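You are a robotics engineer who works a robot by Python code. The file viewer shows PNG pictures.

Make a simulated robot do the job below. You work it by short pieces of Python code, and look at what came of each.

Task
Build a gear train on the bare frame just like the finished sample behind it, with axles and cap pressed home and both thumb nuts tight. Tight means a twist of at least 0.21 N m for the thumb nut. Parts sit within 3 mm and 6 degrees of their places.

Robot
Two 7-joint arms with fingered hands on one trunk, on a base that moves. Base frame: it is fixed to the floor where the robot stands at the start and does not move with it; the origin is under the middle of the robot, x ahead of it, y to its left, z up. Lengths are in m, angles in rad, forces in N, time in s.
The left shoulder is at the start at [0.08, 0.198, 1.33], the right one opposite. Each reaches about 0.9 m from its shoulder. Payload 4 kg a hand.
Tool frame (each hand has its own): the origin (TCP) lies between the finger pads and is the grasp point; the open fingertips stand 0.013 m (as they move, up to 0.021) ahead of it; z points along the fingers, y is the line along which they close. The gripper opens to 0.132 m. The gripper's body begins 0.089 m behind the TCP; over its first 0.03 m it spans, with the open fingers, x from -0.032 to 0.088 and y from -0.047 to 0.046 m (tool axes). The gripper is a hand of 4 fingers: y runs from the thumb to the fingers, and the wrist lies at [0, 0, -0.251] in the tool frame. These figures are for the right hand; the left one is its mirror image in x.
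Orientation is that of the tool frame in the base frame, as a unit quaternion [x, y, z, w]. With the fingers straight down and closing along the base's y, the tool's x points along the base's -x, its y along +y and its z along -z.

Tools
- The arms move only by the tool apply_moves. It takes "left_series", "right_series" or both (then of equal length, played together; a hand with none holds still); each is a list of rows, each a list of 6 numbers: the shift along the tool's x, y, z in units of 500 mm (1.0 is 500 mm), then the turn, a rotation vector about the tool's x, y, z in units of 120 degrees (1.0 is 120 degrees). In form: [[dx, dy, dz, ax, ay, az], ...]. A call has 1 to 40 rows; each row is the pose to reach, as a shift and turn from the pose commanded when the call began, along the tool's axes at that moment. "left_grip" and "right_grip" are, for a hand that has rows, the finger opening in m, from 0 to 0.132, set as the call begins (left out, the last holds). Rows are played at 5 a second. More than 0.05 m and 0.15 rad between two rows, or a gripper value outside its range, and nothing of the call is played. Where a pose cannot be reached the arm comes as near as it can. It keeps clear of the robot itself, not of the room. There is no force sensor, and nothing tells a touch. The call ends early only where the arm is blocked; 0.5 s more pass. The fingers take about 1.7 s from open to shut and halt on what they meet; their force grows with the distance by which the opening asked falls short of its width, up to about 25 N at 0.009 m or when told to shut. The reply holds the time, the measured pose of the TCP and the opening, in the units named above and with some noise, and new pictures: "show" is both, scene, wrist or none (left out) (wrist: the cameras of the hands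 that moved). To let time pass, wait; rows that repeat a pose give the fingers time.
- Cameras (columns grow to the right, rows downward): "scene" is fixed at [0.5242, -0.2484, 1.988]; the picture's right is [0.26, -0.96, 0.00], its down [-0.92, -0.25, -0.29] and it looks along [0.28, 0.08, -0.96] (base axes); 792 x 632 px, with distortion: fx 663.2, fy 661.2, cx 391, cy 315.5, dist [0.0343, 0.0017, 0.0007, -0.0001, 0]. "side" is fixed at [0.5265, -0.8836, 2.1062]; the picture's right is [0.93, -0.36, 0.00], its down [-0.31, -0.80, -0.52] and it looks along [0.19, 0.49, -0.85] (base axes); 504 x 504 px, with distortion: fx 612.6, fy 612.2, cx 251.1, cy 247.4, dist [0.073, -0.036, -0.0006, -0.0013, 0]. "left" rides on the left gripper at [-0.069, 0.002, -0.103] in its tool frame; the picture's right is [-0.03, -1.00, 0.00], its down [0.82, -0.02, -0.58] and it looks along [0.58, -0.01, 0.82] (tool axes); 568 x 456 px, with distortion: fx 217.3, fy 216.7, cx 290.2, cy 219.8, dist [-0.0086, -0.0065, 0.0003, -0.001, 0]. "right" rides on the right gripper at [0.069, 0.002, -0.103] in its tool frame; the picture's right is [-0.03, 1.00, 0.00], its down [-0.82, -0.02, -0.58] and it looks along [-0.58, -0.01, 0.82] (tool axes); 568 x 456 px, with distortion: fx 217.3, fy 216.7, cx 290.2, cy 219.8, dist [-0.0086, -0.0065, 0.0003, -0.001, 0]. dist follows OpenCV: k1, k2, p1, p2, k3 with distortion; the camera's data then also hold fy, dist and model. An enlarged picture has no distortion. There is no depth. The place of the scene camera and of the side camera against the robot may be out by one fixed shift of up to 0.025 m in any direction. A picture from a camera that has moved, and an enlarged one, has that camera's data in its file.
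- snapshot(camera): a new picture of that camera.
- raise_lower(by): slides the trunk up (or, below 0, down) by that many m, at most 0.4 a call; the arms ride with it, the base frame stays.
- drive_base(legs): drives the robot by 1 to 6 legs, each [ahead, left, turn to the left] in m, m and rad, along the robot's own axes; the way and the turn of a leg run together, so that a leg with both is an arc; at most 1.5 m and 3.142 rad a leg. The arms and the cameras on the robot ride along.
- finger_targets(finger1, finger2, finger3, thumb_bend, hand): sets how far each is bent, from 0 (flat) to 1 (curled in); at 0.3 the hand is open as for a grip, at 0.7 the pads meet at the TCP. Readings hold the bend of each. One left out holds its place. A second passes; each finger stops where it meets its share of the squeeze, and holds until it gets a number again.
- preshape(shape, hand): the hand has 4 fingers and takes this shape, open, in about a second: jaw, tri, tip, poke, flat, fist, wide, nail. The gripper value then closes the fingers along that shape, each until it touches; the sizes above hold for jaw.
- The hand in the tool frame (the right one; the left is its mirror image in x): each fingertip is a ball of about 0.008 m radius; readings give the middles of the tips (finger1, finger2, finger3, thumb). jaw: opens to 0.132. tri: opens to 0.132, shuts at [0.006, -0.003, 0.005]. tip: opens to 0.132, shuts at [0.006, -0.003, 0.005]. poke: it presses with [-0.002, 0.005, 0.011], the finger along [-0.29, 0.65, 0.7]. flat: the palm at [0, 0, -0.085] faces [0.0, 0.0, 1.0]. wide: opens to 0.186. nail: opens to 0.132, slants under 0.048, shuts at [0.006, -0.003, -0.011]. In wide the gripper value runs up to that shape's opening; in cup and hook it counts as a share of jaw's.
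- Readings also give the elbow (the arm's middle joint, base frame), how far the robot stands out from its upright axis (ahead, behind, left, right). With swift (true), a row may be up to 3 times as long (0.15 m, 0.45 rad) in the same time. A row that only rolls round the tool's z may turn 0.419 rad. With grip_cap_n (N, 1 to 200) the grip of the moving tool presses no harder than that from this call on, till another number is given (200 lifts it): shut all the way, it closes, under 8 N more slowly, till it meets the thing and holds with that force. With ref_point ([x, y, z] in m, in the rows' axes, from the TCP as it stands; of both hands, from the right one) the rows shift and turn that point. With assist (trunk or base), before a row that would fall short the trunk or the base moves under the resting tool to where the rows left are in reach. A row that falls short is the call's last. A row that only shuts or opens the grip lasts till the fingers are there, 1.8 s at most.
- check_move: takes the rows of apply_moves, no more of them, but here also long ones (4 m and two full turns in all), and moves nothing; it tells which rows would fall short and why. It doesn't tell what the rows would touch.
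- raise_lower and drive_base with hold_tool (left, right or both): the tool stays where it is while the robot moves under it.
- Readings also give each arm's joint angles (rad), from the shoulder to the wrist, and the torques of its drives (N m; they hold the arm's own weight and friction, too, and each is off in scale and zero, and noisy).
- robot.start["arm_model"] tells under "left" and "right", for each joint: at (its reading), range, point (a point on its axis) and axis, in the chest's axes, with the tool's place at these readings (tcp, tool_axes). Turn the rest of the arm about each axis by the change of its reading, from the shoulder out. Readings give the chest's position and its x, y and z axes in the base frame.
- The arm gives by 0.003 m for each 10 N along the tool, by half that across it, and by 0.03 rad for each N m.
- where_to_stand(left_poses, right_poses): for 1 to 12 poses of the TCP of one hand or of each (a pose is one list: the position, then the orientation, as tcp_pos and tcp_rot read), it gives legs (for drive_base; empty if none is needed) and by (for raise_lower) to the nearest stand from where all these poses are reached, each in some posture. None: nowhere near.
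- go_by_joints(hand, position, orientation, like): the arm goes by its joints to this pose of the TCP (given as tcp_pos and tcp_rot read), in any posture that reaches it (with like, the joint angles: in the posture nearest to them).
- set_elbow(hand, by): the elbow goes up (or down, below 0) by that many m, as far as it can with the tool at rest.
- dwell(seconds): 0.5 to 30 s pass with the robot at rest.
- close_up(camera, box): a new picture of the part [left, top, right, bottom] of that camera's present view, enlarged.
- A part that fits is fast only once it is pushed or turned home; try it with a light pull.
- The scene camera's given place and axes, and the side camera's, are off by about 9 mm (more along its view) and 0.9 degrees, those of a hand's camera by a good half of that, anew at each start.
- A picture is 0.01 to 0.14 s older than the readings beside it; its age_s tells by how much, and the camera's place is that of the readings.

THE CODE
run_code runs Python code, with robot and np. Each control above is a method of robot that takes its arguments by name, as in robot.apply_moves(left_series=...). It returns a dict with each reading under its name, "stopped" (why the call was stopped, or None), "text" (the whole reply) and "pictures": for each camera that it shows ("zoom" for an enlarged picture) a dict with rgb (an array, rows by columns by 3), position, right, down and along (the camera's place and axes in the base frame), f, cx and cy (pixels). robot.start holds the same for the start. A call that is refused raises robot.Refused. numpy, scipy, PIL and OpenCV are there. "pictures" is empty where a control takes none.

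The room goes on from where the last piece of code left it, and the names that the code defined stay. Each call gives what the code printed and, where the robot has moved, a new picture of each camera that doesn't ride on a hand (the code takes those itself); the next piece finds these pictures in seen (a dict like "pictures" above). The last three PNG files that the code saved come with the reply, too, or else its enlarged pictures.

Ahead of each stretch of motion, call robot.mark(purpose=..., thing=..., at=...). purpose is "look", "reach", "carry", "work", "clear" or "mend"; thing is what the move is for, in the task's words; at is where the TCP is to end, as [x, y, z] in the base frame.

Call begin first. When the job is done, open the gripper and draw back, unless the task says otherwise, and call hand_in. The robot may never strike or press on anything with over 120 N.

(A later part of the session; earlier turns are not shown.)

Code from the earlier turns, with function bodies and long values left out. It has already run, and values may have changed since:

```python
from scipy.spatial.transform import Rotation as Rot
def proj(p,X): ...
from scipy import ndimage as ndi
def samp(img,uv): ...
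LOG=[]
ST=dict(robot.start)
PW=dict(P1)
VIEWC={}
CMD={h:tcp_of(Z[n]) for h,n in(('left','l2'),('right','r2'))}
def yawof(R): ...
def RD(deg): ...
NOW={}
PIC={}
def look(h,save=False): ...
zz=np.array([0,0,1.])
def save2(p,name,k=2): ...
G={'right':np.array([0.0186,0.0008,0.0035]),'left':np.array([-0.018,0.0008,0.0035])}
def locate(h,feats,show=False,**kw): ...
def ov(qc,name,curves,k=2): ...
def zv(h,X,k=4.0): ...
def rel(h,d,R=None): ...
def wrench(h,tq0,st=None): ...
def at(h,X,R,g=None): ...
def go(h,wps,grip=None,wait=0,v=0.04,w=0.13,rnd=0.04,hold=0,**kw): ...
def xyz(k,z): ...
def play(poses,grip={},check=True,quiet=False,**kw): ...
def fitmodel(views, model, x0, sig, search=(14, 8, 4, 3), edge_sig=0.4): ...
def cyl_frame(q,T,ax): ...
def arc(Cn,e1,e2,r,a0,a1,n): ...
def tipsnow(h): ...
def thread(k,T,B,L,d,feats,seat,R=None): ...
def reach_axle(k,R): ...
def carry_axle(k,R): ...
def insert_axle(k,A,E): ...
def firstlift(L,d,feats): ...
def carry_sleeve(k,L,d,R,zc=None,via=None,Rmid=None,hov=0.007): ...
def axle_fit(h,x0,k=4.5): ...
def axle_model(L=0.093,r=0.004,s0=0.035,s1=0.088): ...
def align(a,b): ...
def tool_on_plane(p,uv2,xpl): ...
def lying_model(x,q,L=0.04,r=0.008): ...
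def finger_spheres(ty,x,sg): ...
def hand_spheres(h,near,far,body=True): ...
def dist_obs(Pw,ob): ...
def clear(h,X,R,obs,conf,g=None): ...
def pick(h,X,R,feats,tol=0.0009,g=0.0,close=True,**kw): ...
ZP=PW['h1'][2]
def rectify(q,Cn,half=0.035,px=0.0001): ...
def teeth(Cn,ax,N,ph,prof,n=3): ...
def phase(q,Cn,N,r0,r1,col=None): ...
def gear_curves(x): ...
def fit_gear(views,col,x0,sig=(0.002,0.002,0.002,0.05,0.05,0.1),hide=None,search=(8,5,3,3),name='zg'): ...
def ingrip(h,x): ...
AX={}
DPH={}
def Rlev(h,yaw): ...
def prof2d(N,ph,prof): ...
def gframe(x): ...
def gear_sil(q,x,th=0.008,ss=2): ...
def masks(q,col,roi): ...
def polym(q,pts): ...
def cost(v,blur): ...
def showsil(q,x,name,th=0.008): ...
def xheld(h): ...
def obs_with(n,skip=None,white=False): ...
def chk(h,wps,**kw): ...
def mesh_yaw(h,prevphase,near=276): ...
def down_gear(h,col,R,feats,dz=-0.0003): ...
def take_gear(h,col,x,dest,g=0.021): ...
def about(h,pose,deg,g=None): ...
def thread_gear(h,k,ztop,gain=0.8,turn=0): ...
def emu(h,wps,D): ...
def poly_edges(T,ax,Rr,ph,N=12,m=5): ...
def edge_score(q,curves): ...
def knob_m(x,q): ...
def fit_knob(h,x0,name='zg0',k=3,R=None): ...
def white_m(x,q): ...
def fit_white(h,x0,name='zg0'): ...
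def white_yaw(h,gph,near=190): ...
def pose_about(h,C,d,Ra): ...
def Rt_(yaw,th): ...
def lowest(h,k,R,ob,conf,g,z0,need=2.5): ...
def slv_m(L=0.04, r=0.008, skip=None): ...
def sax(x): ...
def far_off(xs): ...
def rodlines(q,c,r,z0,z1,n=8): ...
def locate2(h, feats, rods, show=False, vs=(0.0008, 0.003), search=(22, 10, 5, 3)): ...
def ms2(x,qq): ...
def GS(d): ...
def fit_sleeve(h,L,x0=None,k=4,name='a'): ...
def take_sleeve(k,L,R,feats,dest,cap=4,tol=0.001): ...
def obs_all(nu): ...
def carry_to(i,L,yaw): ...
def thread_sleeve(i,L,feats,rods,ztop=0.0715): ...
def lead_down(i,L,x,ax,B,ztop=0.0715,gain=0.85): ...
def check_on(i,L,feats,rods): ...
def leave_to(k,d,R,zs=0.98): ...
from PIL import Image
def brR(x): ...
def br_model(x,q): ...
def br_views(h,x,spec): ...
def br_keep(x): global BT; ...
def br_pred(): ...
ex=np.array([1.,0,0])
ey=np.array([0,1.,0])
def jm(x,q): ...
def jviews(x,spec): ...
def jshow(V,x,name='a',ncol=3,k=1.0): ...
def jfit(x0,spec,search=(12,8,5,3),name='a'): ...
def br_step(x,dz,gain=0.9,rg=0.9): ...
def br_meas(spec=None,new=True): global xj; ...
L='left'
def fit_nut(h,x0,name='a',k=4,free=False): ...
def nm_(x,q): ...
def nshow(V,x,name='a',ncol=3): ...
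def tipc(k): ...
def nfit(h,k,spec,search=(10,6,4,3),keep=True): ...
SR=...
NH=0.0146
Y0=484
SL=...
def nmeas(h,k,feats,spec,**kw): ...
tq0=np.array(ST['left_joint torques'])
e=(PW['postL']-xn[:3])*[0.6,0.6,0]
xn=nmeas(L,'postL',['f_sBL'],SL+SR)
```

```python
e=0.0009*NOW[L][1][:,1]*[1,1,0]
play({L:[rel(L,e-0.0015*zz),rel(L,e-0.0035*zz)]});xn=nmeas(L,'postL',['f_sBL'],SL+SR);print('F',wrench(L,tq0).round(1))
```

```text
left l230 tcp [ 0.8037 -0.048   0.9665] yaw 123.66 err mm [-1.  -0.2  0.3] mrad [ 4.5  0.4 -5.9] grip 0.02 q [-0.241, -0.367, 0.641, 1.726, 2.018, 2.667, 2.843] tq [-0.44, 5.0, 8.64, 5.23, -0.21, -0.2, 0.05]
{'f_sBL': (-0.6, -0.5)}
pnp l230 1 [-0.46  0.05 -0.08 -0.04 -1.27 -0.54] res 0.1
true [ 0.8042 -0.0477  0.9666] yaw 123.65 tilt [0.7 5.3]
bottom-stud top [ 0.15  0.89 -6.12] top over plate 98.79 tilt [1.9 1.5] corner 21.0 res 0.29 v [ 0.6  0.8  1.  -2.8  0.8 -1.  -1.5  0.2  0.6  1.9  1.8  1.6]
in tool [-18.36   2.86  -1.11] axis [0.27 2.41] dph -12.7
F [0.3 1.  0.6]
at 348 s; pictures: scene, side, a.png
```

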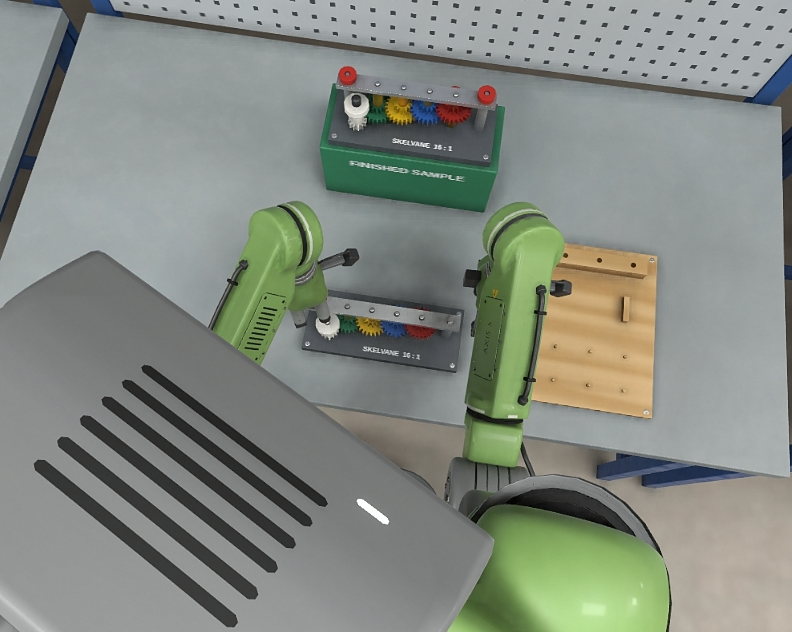

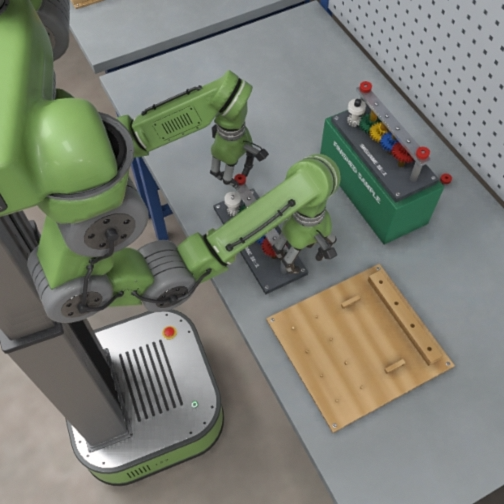

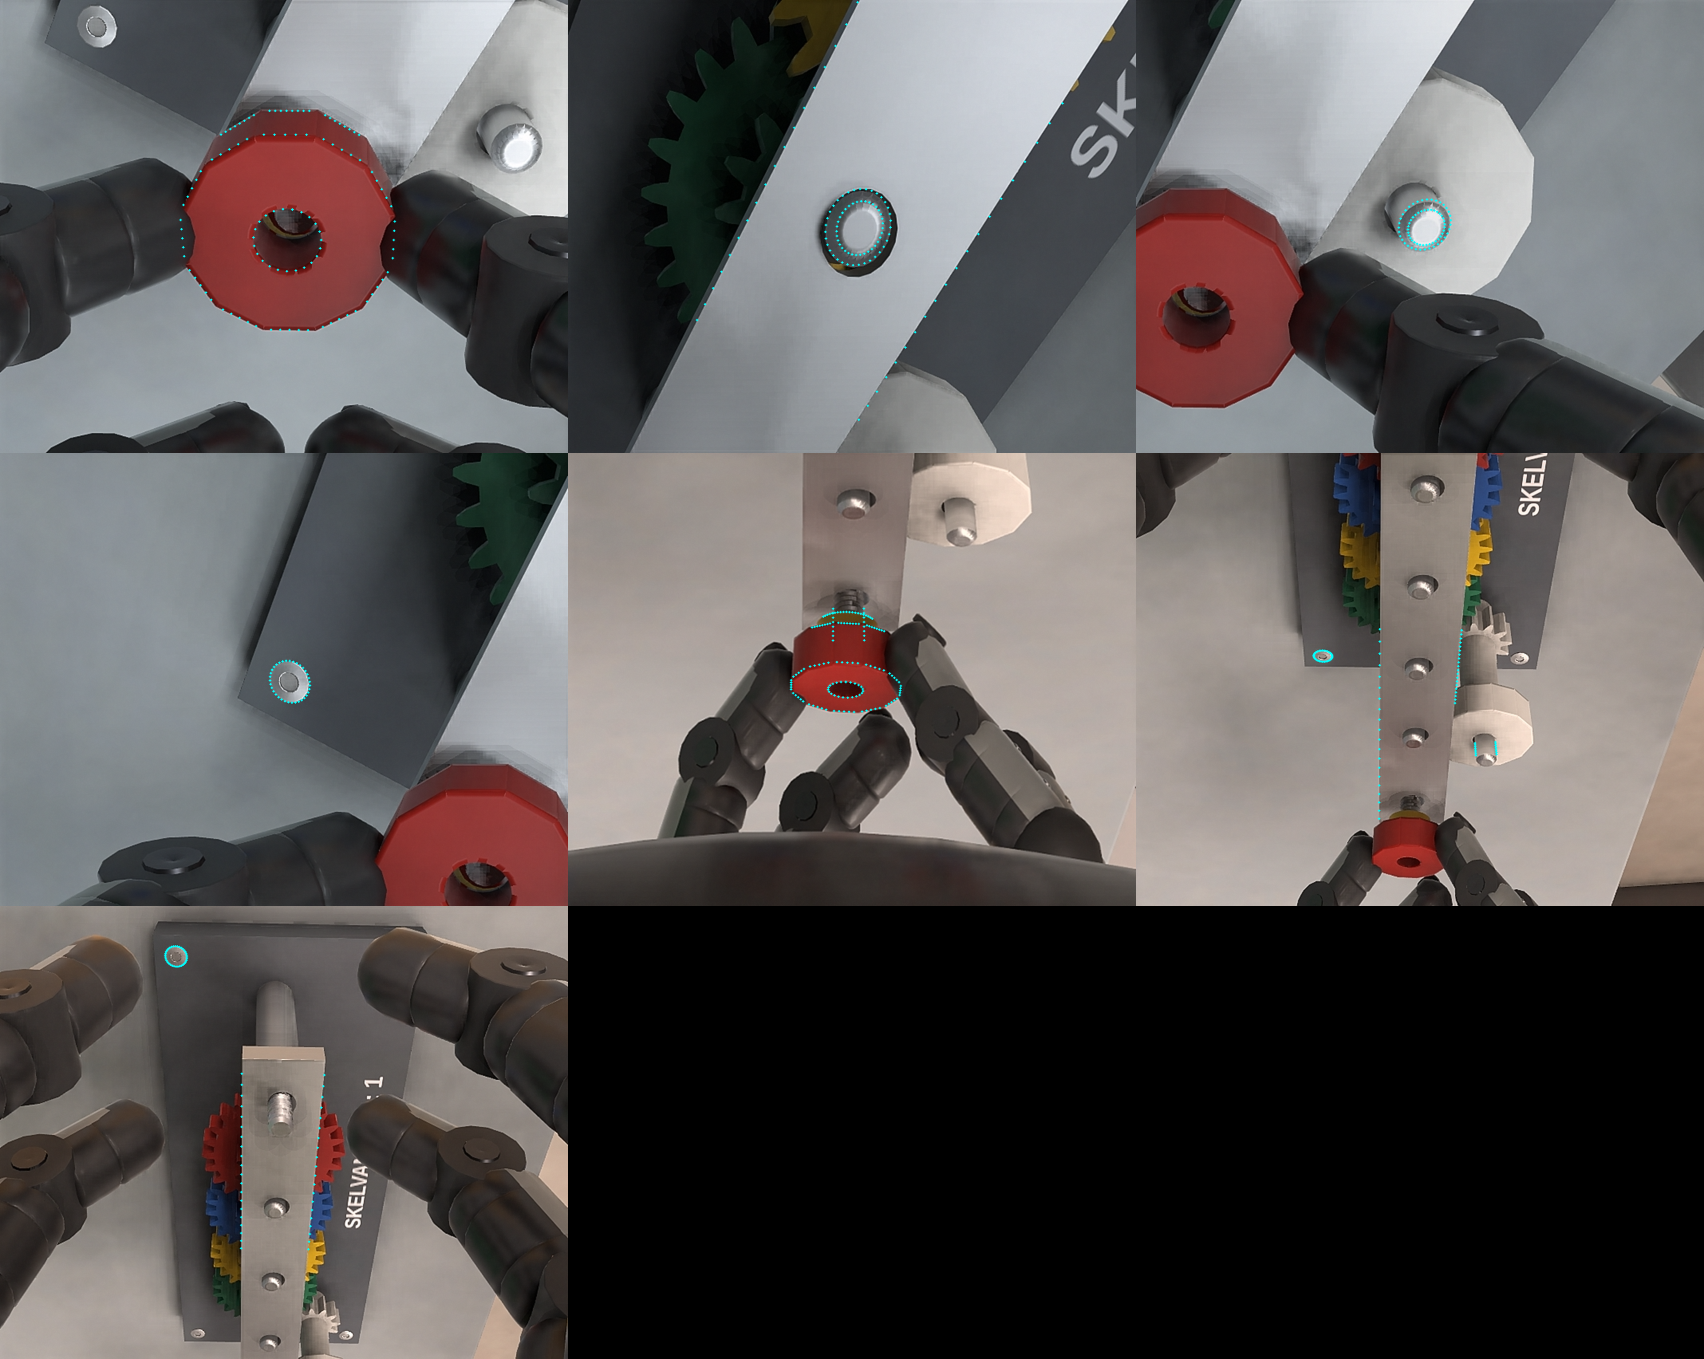

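```python
SR[0]=('right',None,6,[('N',),('B',),('K',)])
play({L:[rel(L,-0.002*zz),rel(L,-0.004*zz)]});xn=nmeas(L,'postL',['f_sBL'],SL+SR);print('F',wrench(L,tq0).round(1));tipsnow(L)
```

```text
left l232 tcp [ 0.8049 -0.0489  0.9632] yaw 123.71 err mm [ 0.3 -1.   1. ] mrad [ 2.5  2.2 -5. ] grip 0.0203 q [-0.239, -0.356, 0.623, 1.726, 2.032, 2.653, 2.854] tq [-0.02, 5.48, 8.4, 4.95, -0.36, -0.48, 0.08]
{'f_sBL': (-0.1, -1.1)}
pnp l232 1 [-0.42  0.51  0.11 -1.42 -1.02 -0.75] res 0.1
true [ 0.805  -0.048   0.9635] yaw 123.71 tilt [-1.9  4.4]
bottom-stud top [-0.3   0.58 -8.42] top over plate 96.50 tilt [ 0.9 -0.8] corner 21.4 res 0.27 v [ 0.6  1.   1.1 -2.3  0.7 -1.3 -0.9  1.3  0.4  2.1 -0.1  2.6]
in tool [-18.04   1.52  -1.3 ] axis [-1.06  0.2 ] dph -12.2
F [ 2.9  1.3 -1.9]
348.9 0.0203 [0.63, 0.7, 0.7, 0.63] [[-17.6, 19.6, 4.6], [18.3, 8.6, 2.2], [18.1, -8.7, 2.7], [-17.7, -17.5, 5.0]]
at 349 s; pictures: scene, side, a.png
```

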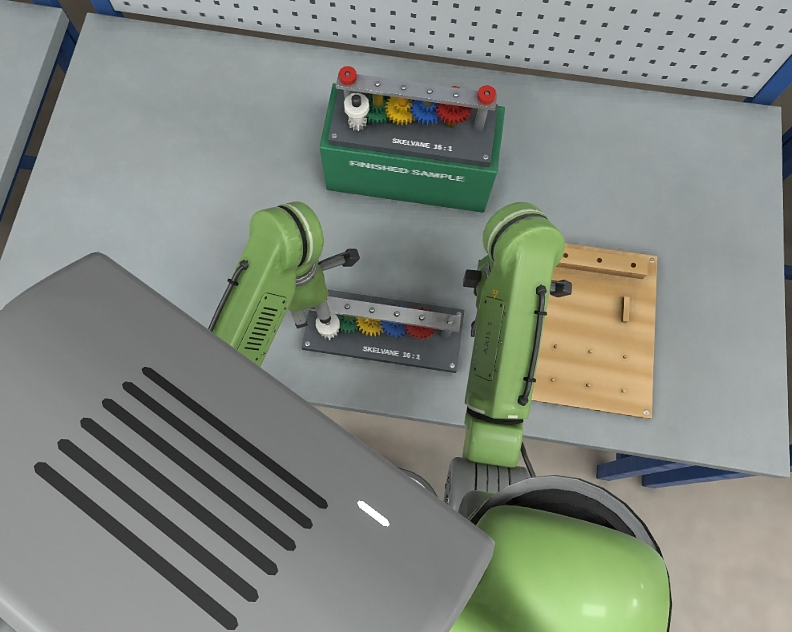

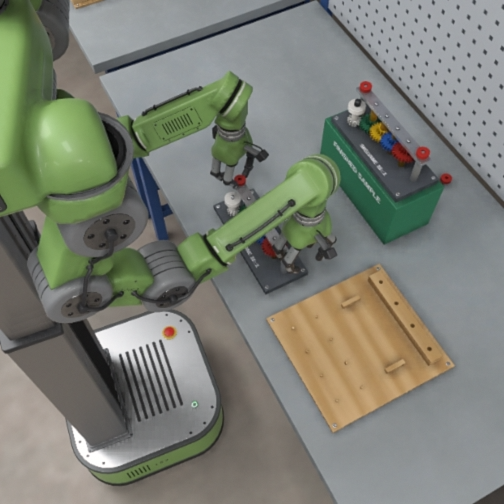

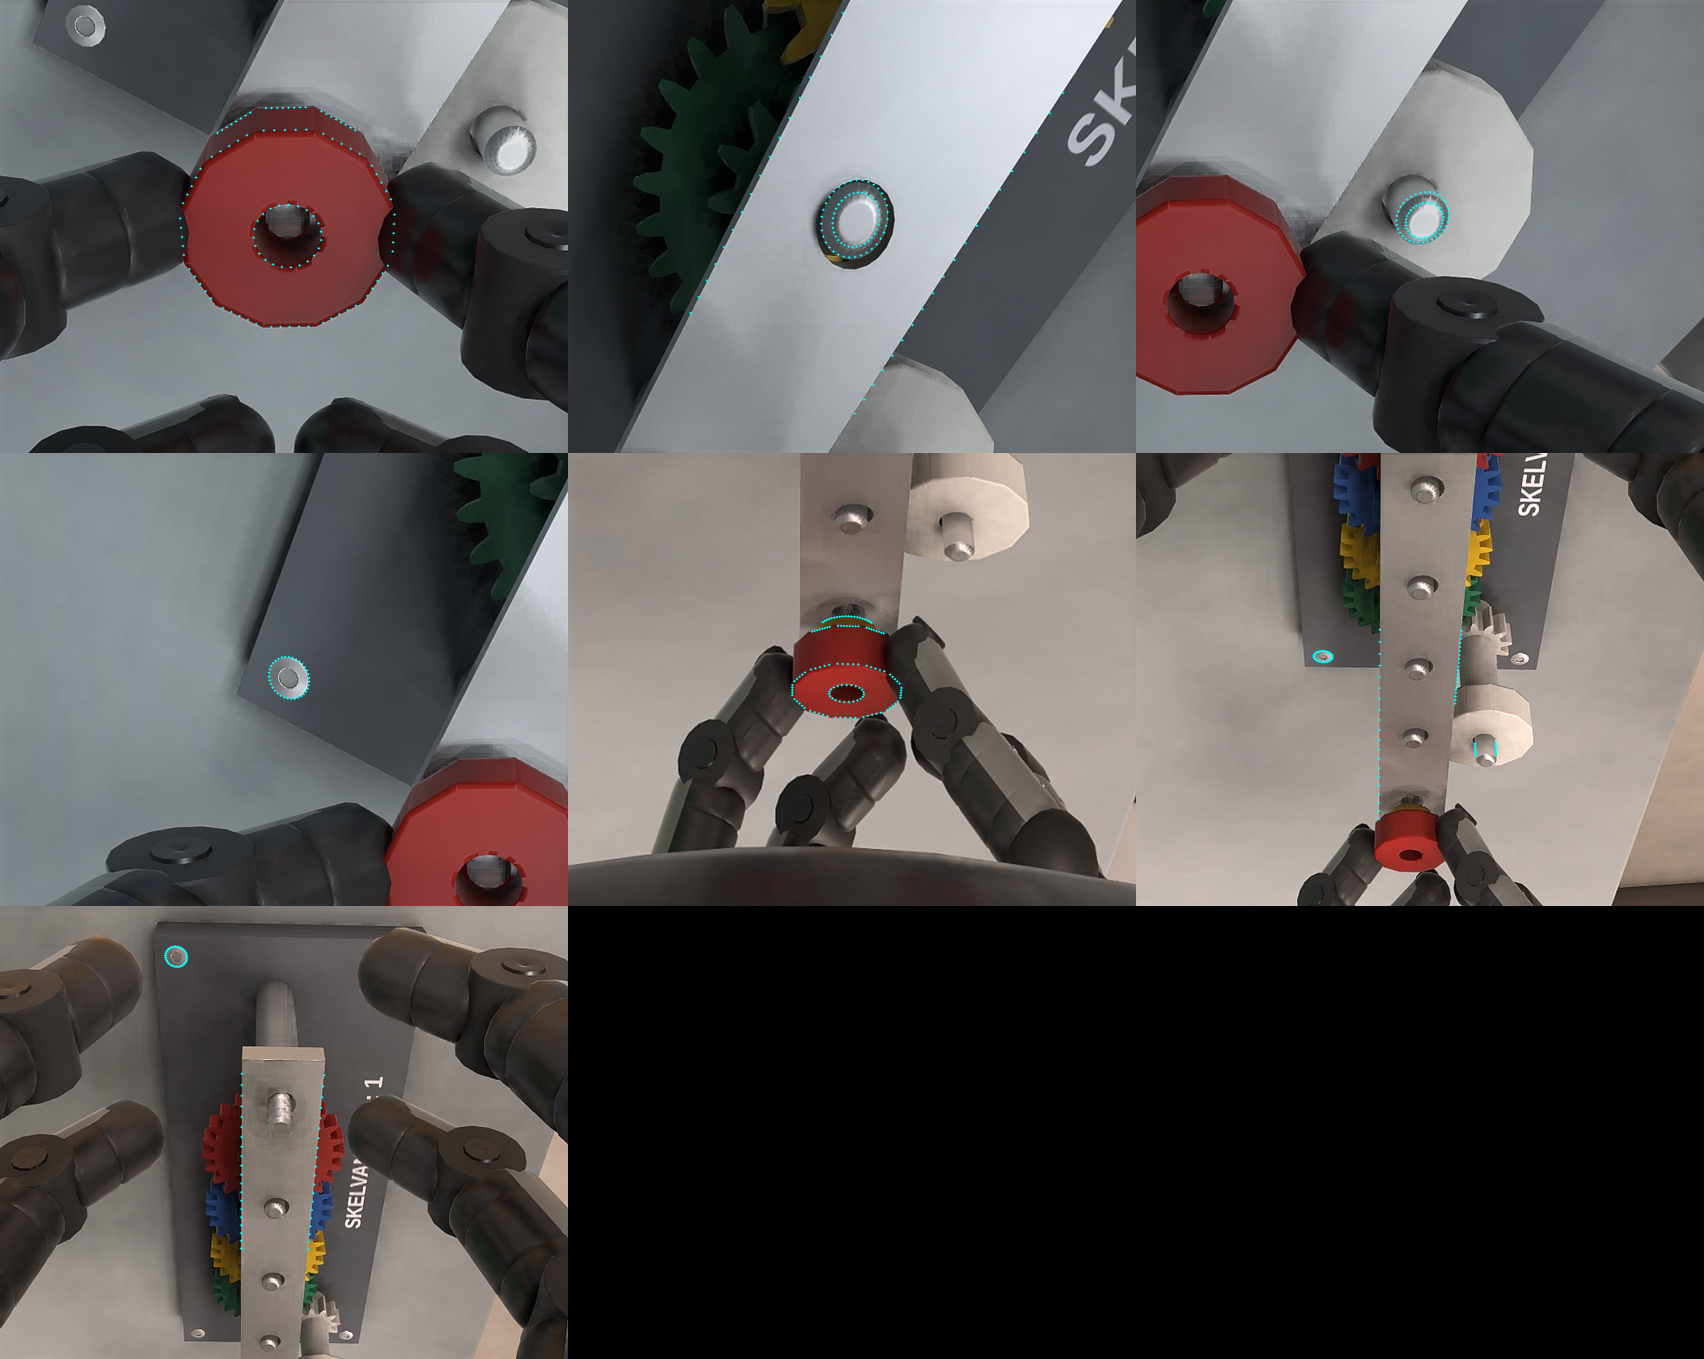

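```python
def screw(h,C,g,deg,dz,grip=None,step=8.2,ease=True,**kw):
    P,R=CMD[h];y0=yawof(R);c0=P+R@g;n=int(np.ceil(abs(deg)/step))+(1 if ease else 0);sp=np.ones(n)
    if ease:sp[0]=sp[-1]=0.5
    s=np.cumsum(sp)/sp.sum();ps=[]
    for i,t in enumerate(s):
        Rn=Rot.from_euler('z',-deg*t,degrees=True).as_matrix()@R;b=min(1,(i+1)/3);c=np.r_[c0[:2]+b*(np.array(C)[:2]-c0[:2]),c0[2]-dz*t]
        ps.append((c-Rn@g,Rn))
    return play({h:ps},{} if grip is None else {h:grip},**kw)
gN=np.array([-0.0184,0.0018,0]);CL=np.array([0.8157,-0.062])
robot.mark(purpose='work',thing='thumb nut',at=list(CMD[L][0]-0.004*zz))
screw(L,CL,gN,120,0.0007,grip=0.016,grip_cap_n=14);tipsnow(L);save2(PIC[L],'L',2)
def nsee(h,k,specH,specO,feats):
    return nmeas(h,k,feats,specH+specO)
SL2=[('left',None,4,[('N',),('B',)]),('left','pin',4,tipc('pin')+[('c','f_sFL',0.0044)])]
xn=nmeas(L,'postL',['f_sFL','f_sBL'],SL2+SR);print('F',wrench(L,tq0).round(1))
```

```text
left l234 tcp [ 0.8332 -0.0595  0.9631] yaw 3.91 err mm [-0.7 -0.5  1.6] mrad [-2.8  1.3 -1.5] grip 0.0186 q [-0.25, -0.449, 0.974, 1.363, 2.224, 2.416, 0.963] tq [0.1, 4.43, 9.3, 4.42, -0.38, -0.18, -0.07]
352.7 0.0186 [0.62, 0.72, 0.72, 0.64] [[-17.5, 20.7, 5.6], [17.7, 7.5, 1.3], [17.6, -6.8, 1.5], [-18.7, -16.0, 4.8]]
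{'f_sFL': (-1.4, -1.8)}
pnp l234 1 [ 1.13  0.87  0.51 -2.76  2.06  1.77] res 0.1
true [ 0.8344 -0.058   0.9634] yaw 3.90 tilt [1.2 0.2]
bottom-stud top [ 0.14  0.02 -8.45] top over plate 96.47 tilt [-0.8 -0. ] corner 24.4 res 0.25 v [ 0.5  1.   0.9 -2.4  1.  -1.   1.7  0.5  1.  -3.8  1.  -1. ]
in tool [-18.36   3.22  -1.92] axis [-0.71  0.09] dph -9.6
F [-1.1  2.6  1.7]
at 353 s; pictures: scene, side, L.png, a.png
```

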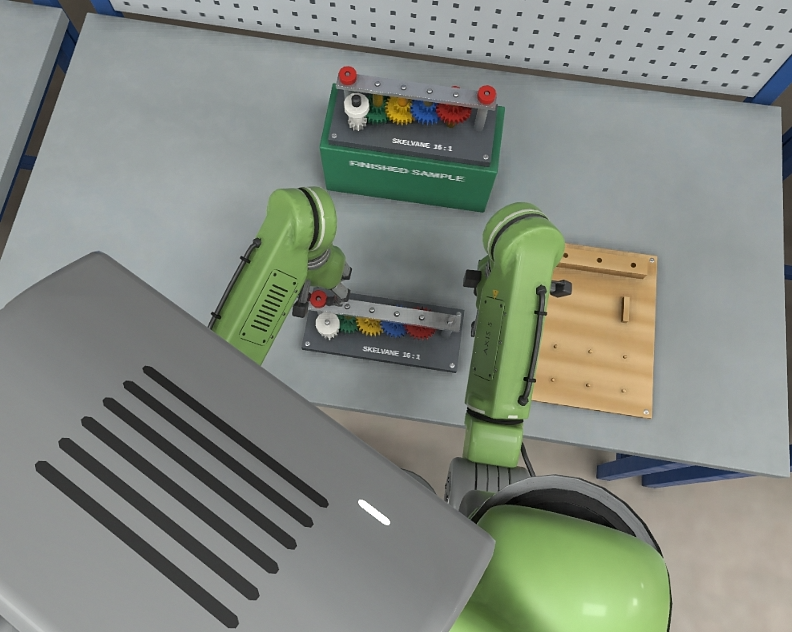

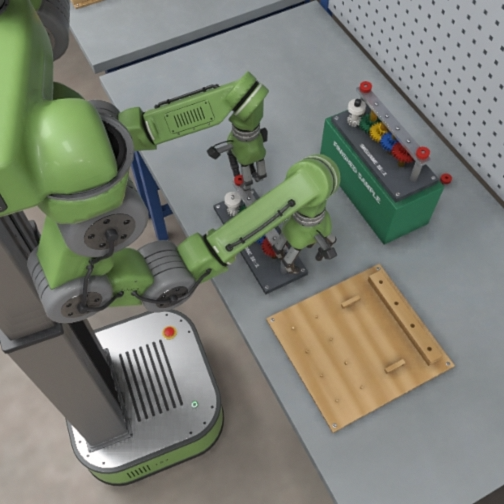

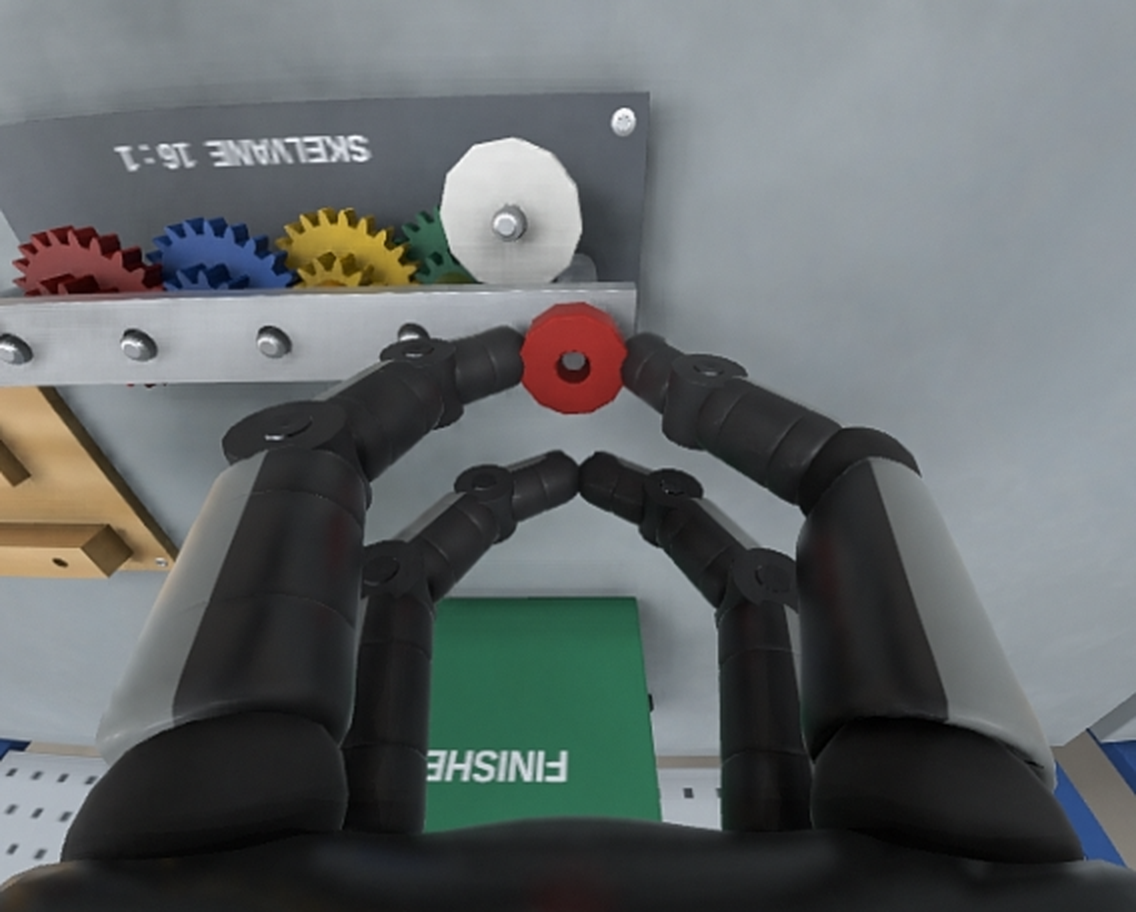

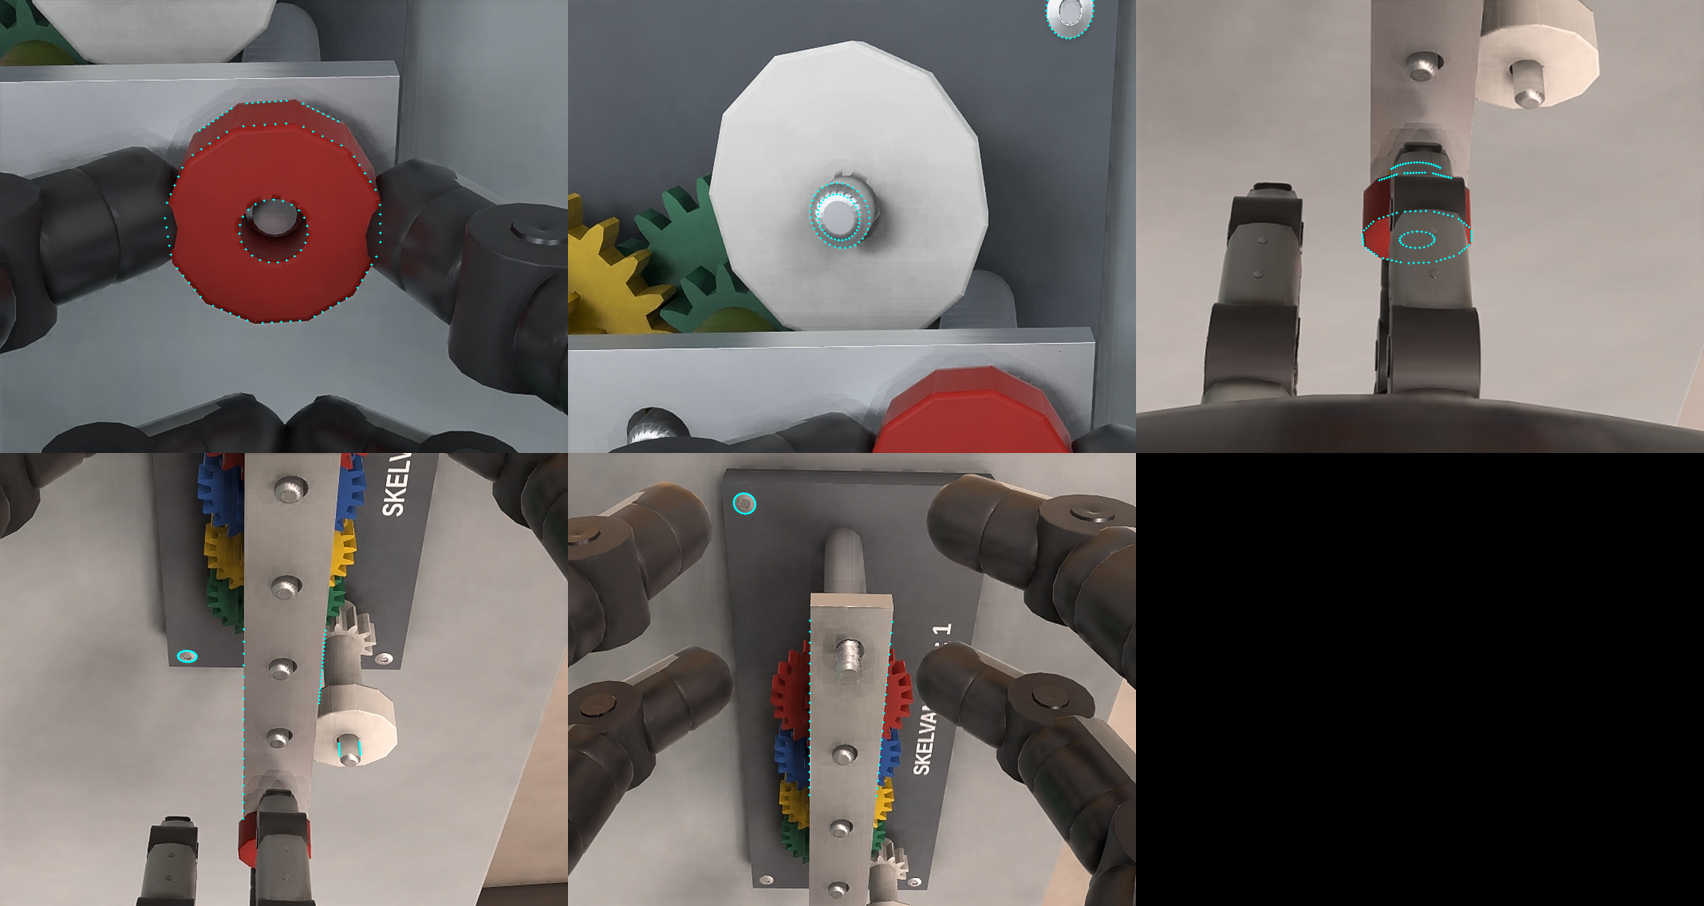

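```python
def stud_depth(h,x,name='a'):
    T=x[:3];q=zv(h,T,6);e1,e2,dist=cyl_frame(q,T,zz)
    ds=np.arange(0,0.009,0.00005);img=np.log(ndi.gaussian_filter(q['rgb'].astype(float),(0.8,0.8,0))+25);out={}
    for r in(0.0032,):
        I=np.array([samp(img,proj(q,arc(T-d*zz,e1,e2,r,np.pi-0.6,np.pi+0.6,20))[None])[0].mean(0) for d in ds]);g=np.linalg.norm(np.gradient(I,axis=0),axis=1)
        out[r]=[(round(ds[i]*1000,2),round(g[i]*100,1)) for i in range(1,len(g)-1) if g[i]>g[i-1] and g[i]>g[i+1] and g[i]>0.012]
    print('stud edge depths',out)
    u=proj(q,T)[0].astype(int);im=q['rgb'][max(u[1]-100,0):u[1]+100,max(u[0]-100,0):u[0]+100];Image.fromarray(im).resize((800,800),Image.LANCZOS).save(name+'.png')
stud_depth(L,xn)
```

```text
stud edge depths {0.0032: [(np.float64(1.5), np.float64(1.7)), (np.float64(2.05), np.float64(1.4)), (np.float64(2.3), np.float64(1.3)), (np.float64(2.6), np.float64(1.3)), (np.float64(2.8), np.float64(1.4)), (np.float64(3.65), np.float64(2.3)), (np.float64(4.55), np.float64(8.4)), (np.float64(5.4), np.float64(12.3))]}
at 353 s; pictures: a.png
```

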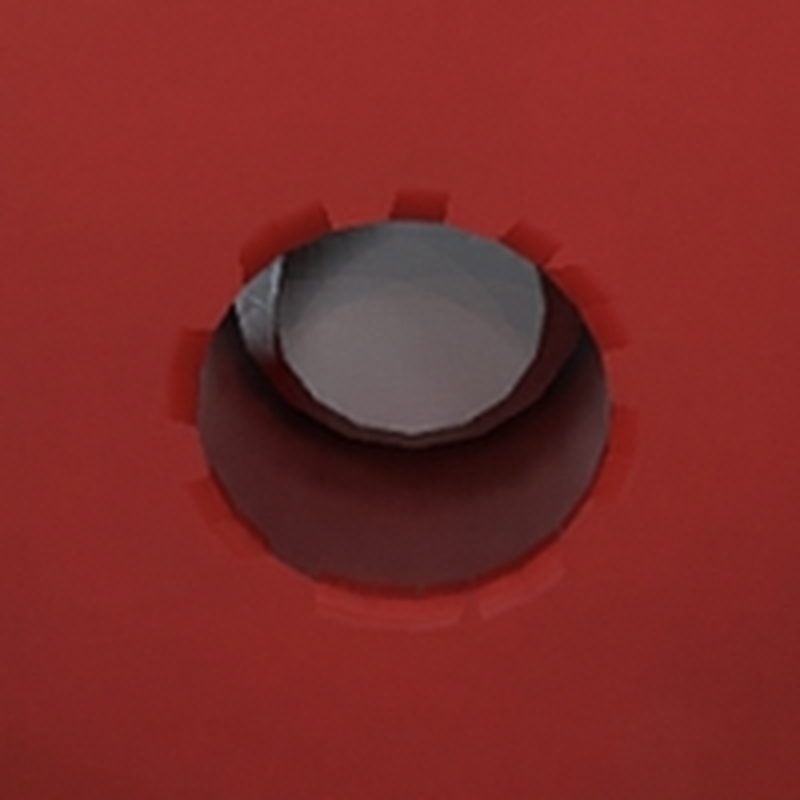

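```python
def stud_depth(h,x,name='a',d0=0.005):
    T=x[:3];q=zv(h,T,6);e1,e2,dist=cyl_frame(q,T,zz)
    m=lambda y,q:[arc(T+y[2]*e2-y[0]*zz,e1,e2,y[1],np.pi-1.7,np.pi+1.7,40)]
    y,e=fitmodel([q],m,np.array([d0,0.0029,0]),np.array([0.002,0.0002,0.0005]),search=(9,5,3,2));print('stud top under nut top %.2f r %.2f side %.2f res %.2f'%(*(y*1000),e))
    ov(q,'tmp_ov',m(y,q),k=2);u=(proj(q,T)[0]*2).astype(int);Image.open('tmp_ov.png').crop((u[0]-200,u[1]-200,u[0]+200,u[1]+200)).resize((700,700),Image.LANCZOS).save(name+'.png');return y
y=stud_depth(L,xn)
```

```text
stud top under nut top 4.81 r 2.97 side -0.04 res 0.08
at 353 s; pictures: tmp_ov.png, a.png
```

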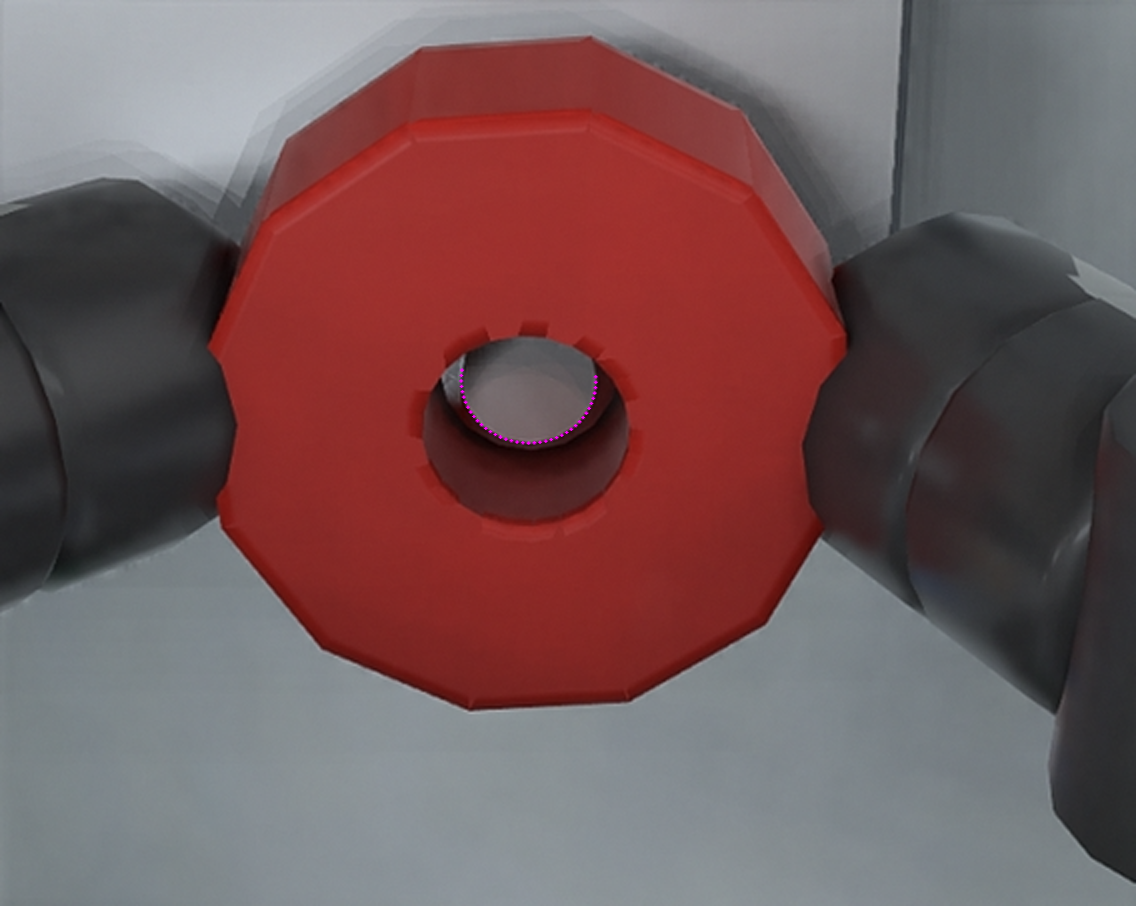

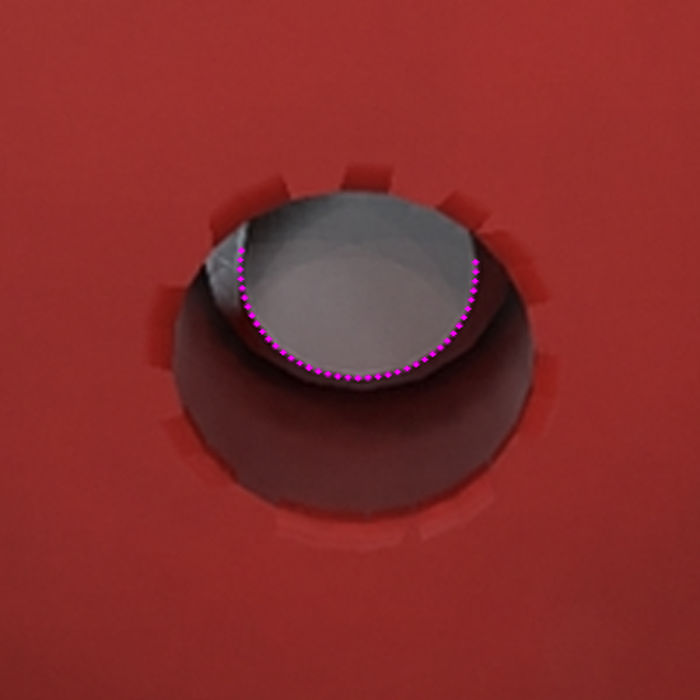

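```python
def nut_state(h,d0,feats=None):
    if feats:locate(h,feats)
    x=fit_nut(h,np.r_[xheld(h),0.0141],name='tmp_ov');P,R=NOW[h];G[h]=R.T@(x[:3]-P);DPH[h]=np.degrees(x[5])-yawof(R);print('dph %.1f'%((DPH[h]+15)%30-15),'tq7',ST[h+'_joint torques'][6]);tipsnow(h)
    return x,stud_depth(h,x,'b',d0)
gN=np.array([-0.0184,0.0025,0]);AX[L]=np.array([0,0,-1.])
screw(L,CL,gN,120,0.0);save2(PIC[L],'L',2)
xn,y=nut_state(L,0.004,['f_sFL','f_sBL'])
```

```text
left l236 tcp [ 0.8101 -0.0814  0.9632] yaw 243.66 err mm [ 0.2 -1.7  1.7] mrad [ 2.5  0.9 -5.9] grip 0.0185 q [-0.332, -0.682, 1.3, 1.162, 2.346, 2.229, -0.927] tq [0.33, 4.56, 9.67, 4.48, -0.42, -0.34, -0.01]
{'f_sFL': (-1.4, -2.0), 'f_sBL': (-0.7, -2.0)}
pnp l236 2 [-0.06 -1.7   0.07  3.42  0.75 -0.78] res 0.2
true [ 0.8108 -0.0798  0.9619] yaw 243.72 tilt [0.7 5.6]
nut [ 0.816  -0.0625  0.9639] tilt [-0.  -0.2] corner 26.2 0.25 tool [-17.86   3.11  -1.93]
dph -7.5 tq7 -0.01
356.4 0.0185 [0.62, 0.7, 0.7, 0.64] [[-17.5, 20.9, 6.4], [17.8, 10.0, 4.0], [18.1, -8.7, 2.5], [-17.9, -16.4, 5.2]]
stud top under nut top 4.84 r 3.03 side -0.05 res 0.20
at 356 s; pictures: scene, side, L.png, tmp_ov.png, b.png
```

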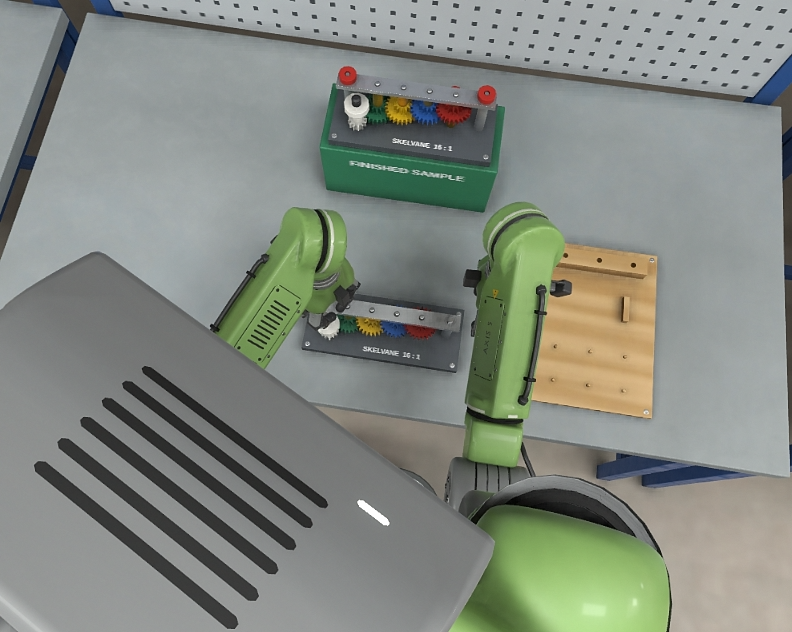

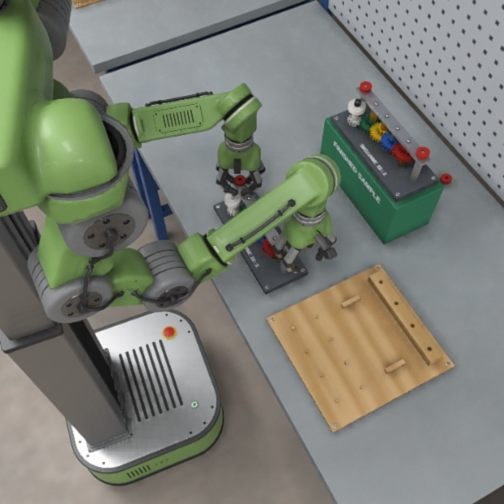

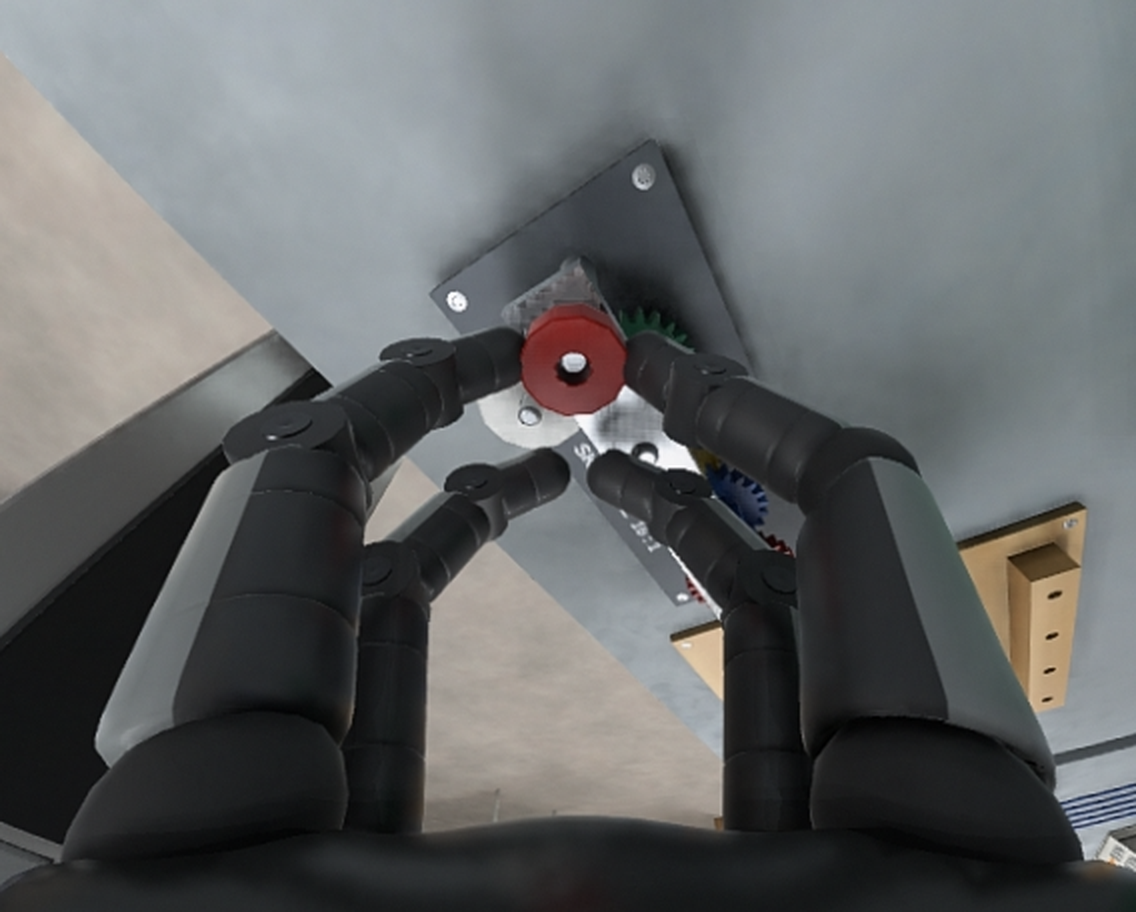

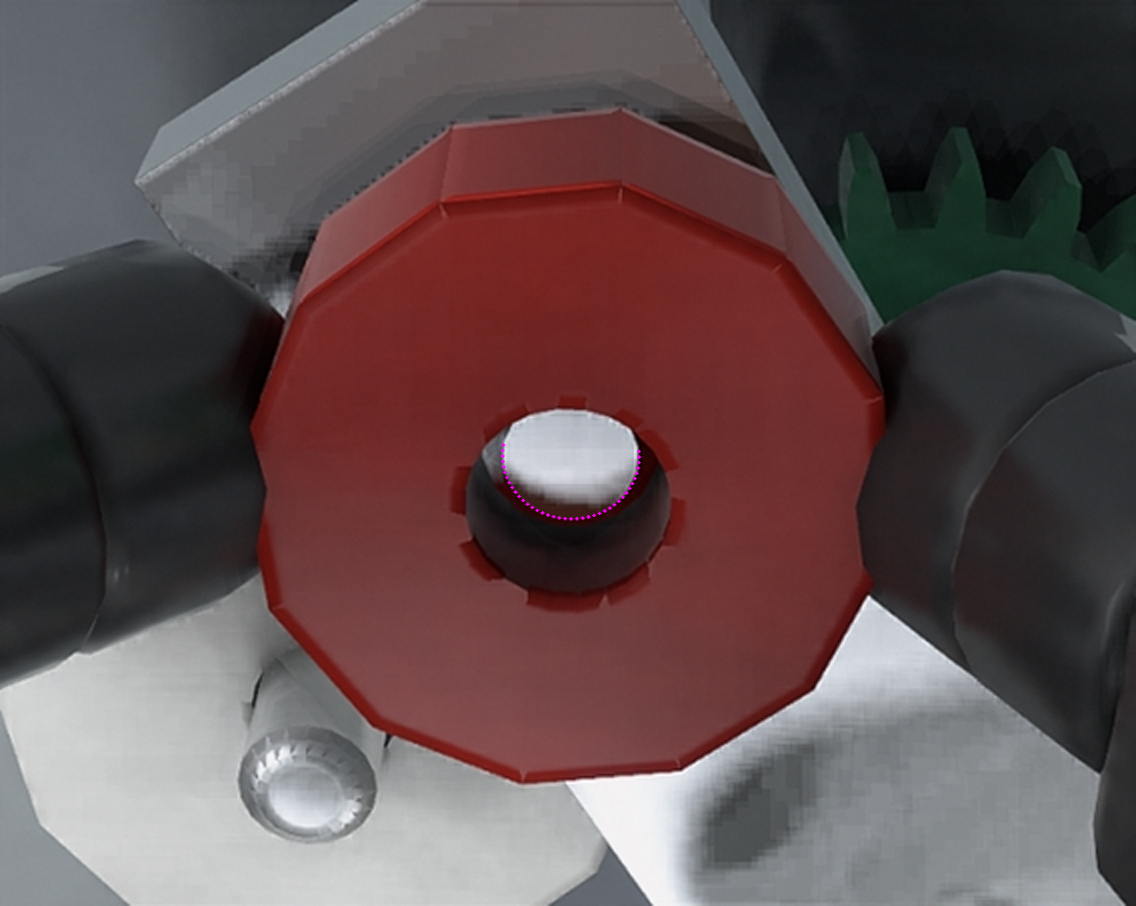

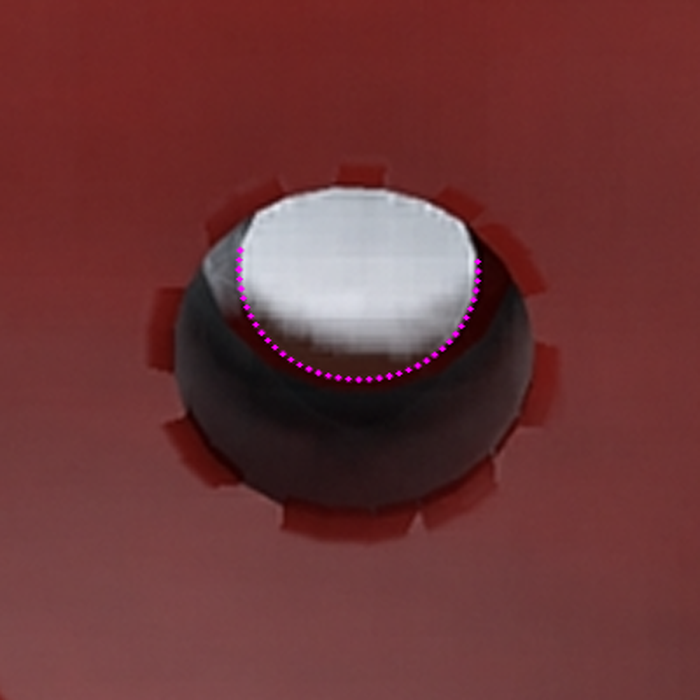

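```python
v=VIEWC[PIC['right']['name']].copy();look('right');VIEWC[PIC['right']['name']]=v
q=zv('right',xyz('postL',ZP+0.088),10);ov(q,'a',[arc(xyz('postL',ZP+z),ex,ey,0.008,0,2*np.pi,40) for z in(0.078,0.082)])
r=robot.close_up(camera='side',box=[215,155,265,205]);Image.fromarray(r['pictures']['zoom']['rgb']).resize((800,800),Image.LANCZOS).save('b.png')
print(LOG[-1]['text'][:1500])
```

```text
time: 356.4
left_tcp_pos: [0.8085, -0.0794, 0.9633]
left_tcp_rot: [-0.528, 0.849, 0.001, 0.0]
left_grip_width: 0.0185
left_shape: jaw
left_bend: [0.62, 0.7, 0.7, 0.64]
left_fingertips: [[-0.0175, 0.0209, 0.0064], [0.0178, 0.01, 0.004], [0.0181, -0.0087, 0.0025], [-0.0179, -0.0164, 0.0052]]
left_joint angles: [-0.332, -0.682, 1.3, 1.162, 2.346, 2.229, -0.927]
left_joint torques: [0.33, 4.56, 9.67, 4.48, -0.42, -0.34, -0.01]
left_elbow: [0.5236, 0.0205, 1.185]
right_tcp_pos: [0.8552, -0.3294, 1.0109]
right_tcp_rot: [0.76, -0.65, 0.001, 0.001]
right_grip_width: 0.0406
right_shape: tip
right_bend: [0.58, 0.59, 0.58, 0.58]
right_fingertips: [[0.0173, 0.0272, 0.0042], [-0.0182, 0.0265, 0.006], [-0.0183, -0.0275, 0.0043], [0.0179, -0.0276, 0.0051]]
right_joint angles: [-0.112, -0.452, 1.129, 1.306, 2.063, 2.615, -1.117]
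right_joint torques: [-0.49, 6.74, 10.99, 6.53, -0.11, -0.07, 0.0]
right_elbow: [0.5615, -0.3614, 1.1719]
left joints allow a turn about the tool's z of: [2.094, -4.363]
trunk travel left (down, up): [-0.842, -0.002]
robot x, y, heading: [0.4217, -0.1735, 0.008]
stands out: [0.503, 0.275, 0.302, 0.275]
chest position: [0.4231, -0.1716, 1.4329]
chest axes: [[1.0, 0.0048, -0.001], [-0.0048, 1.0, 0.0004], [0.001, -0.0004, 1.0]]
at 356 s; pictures: a.png, b.png
```

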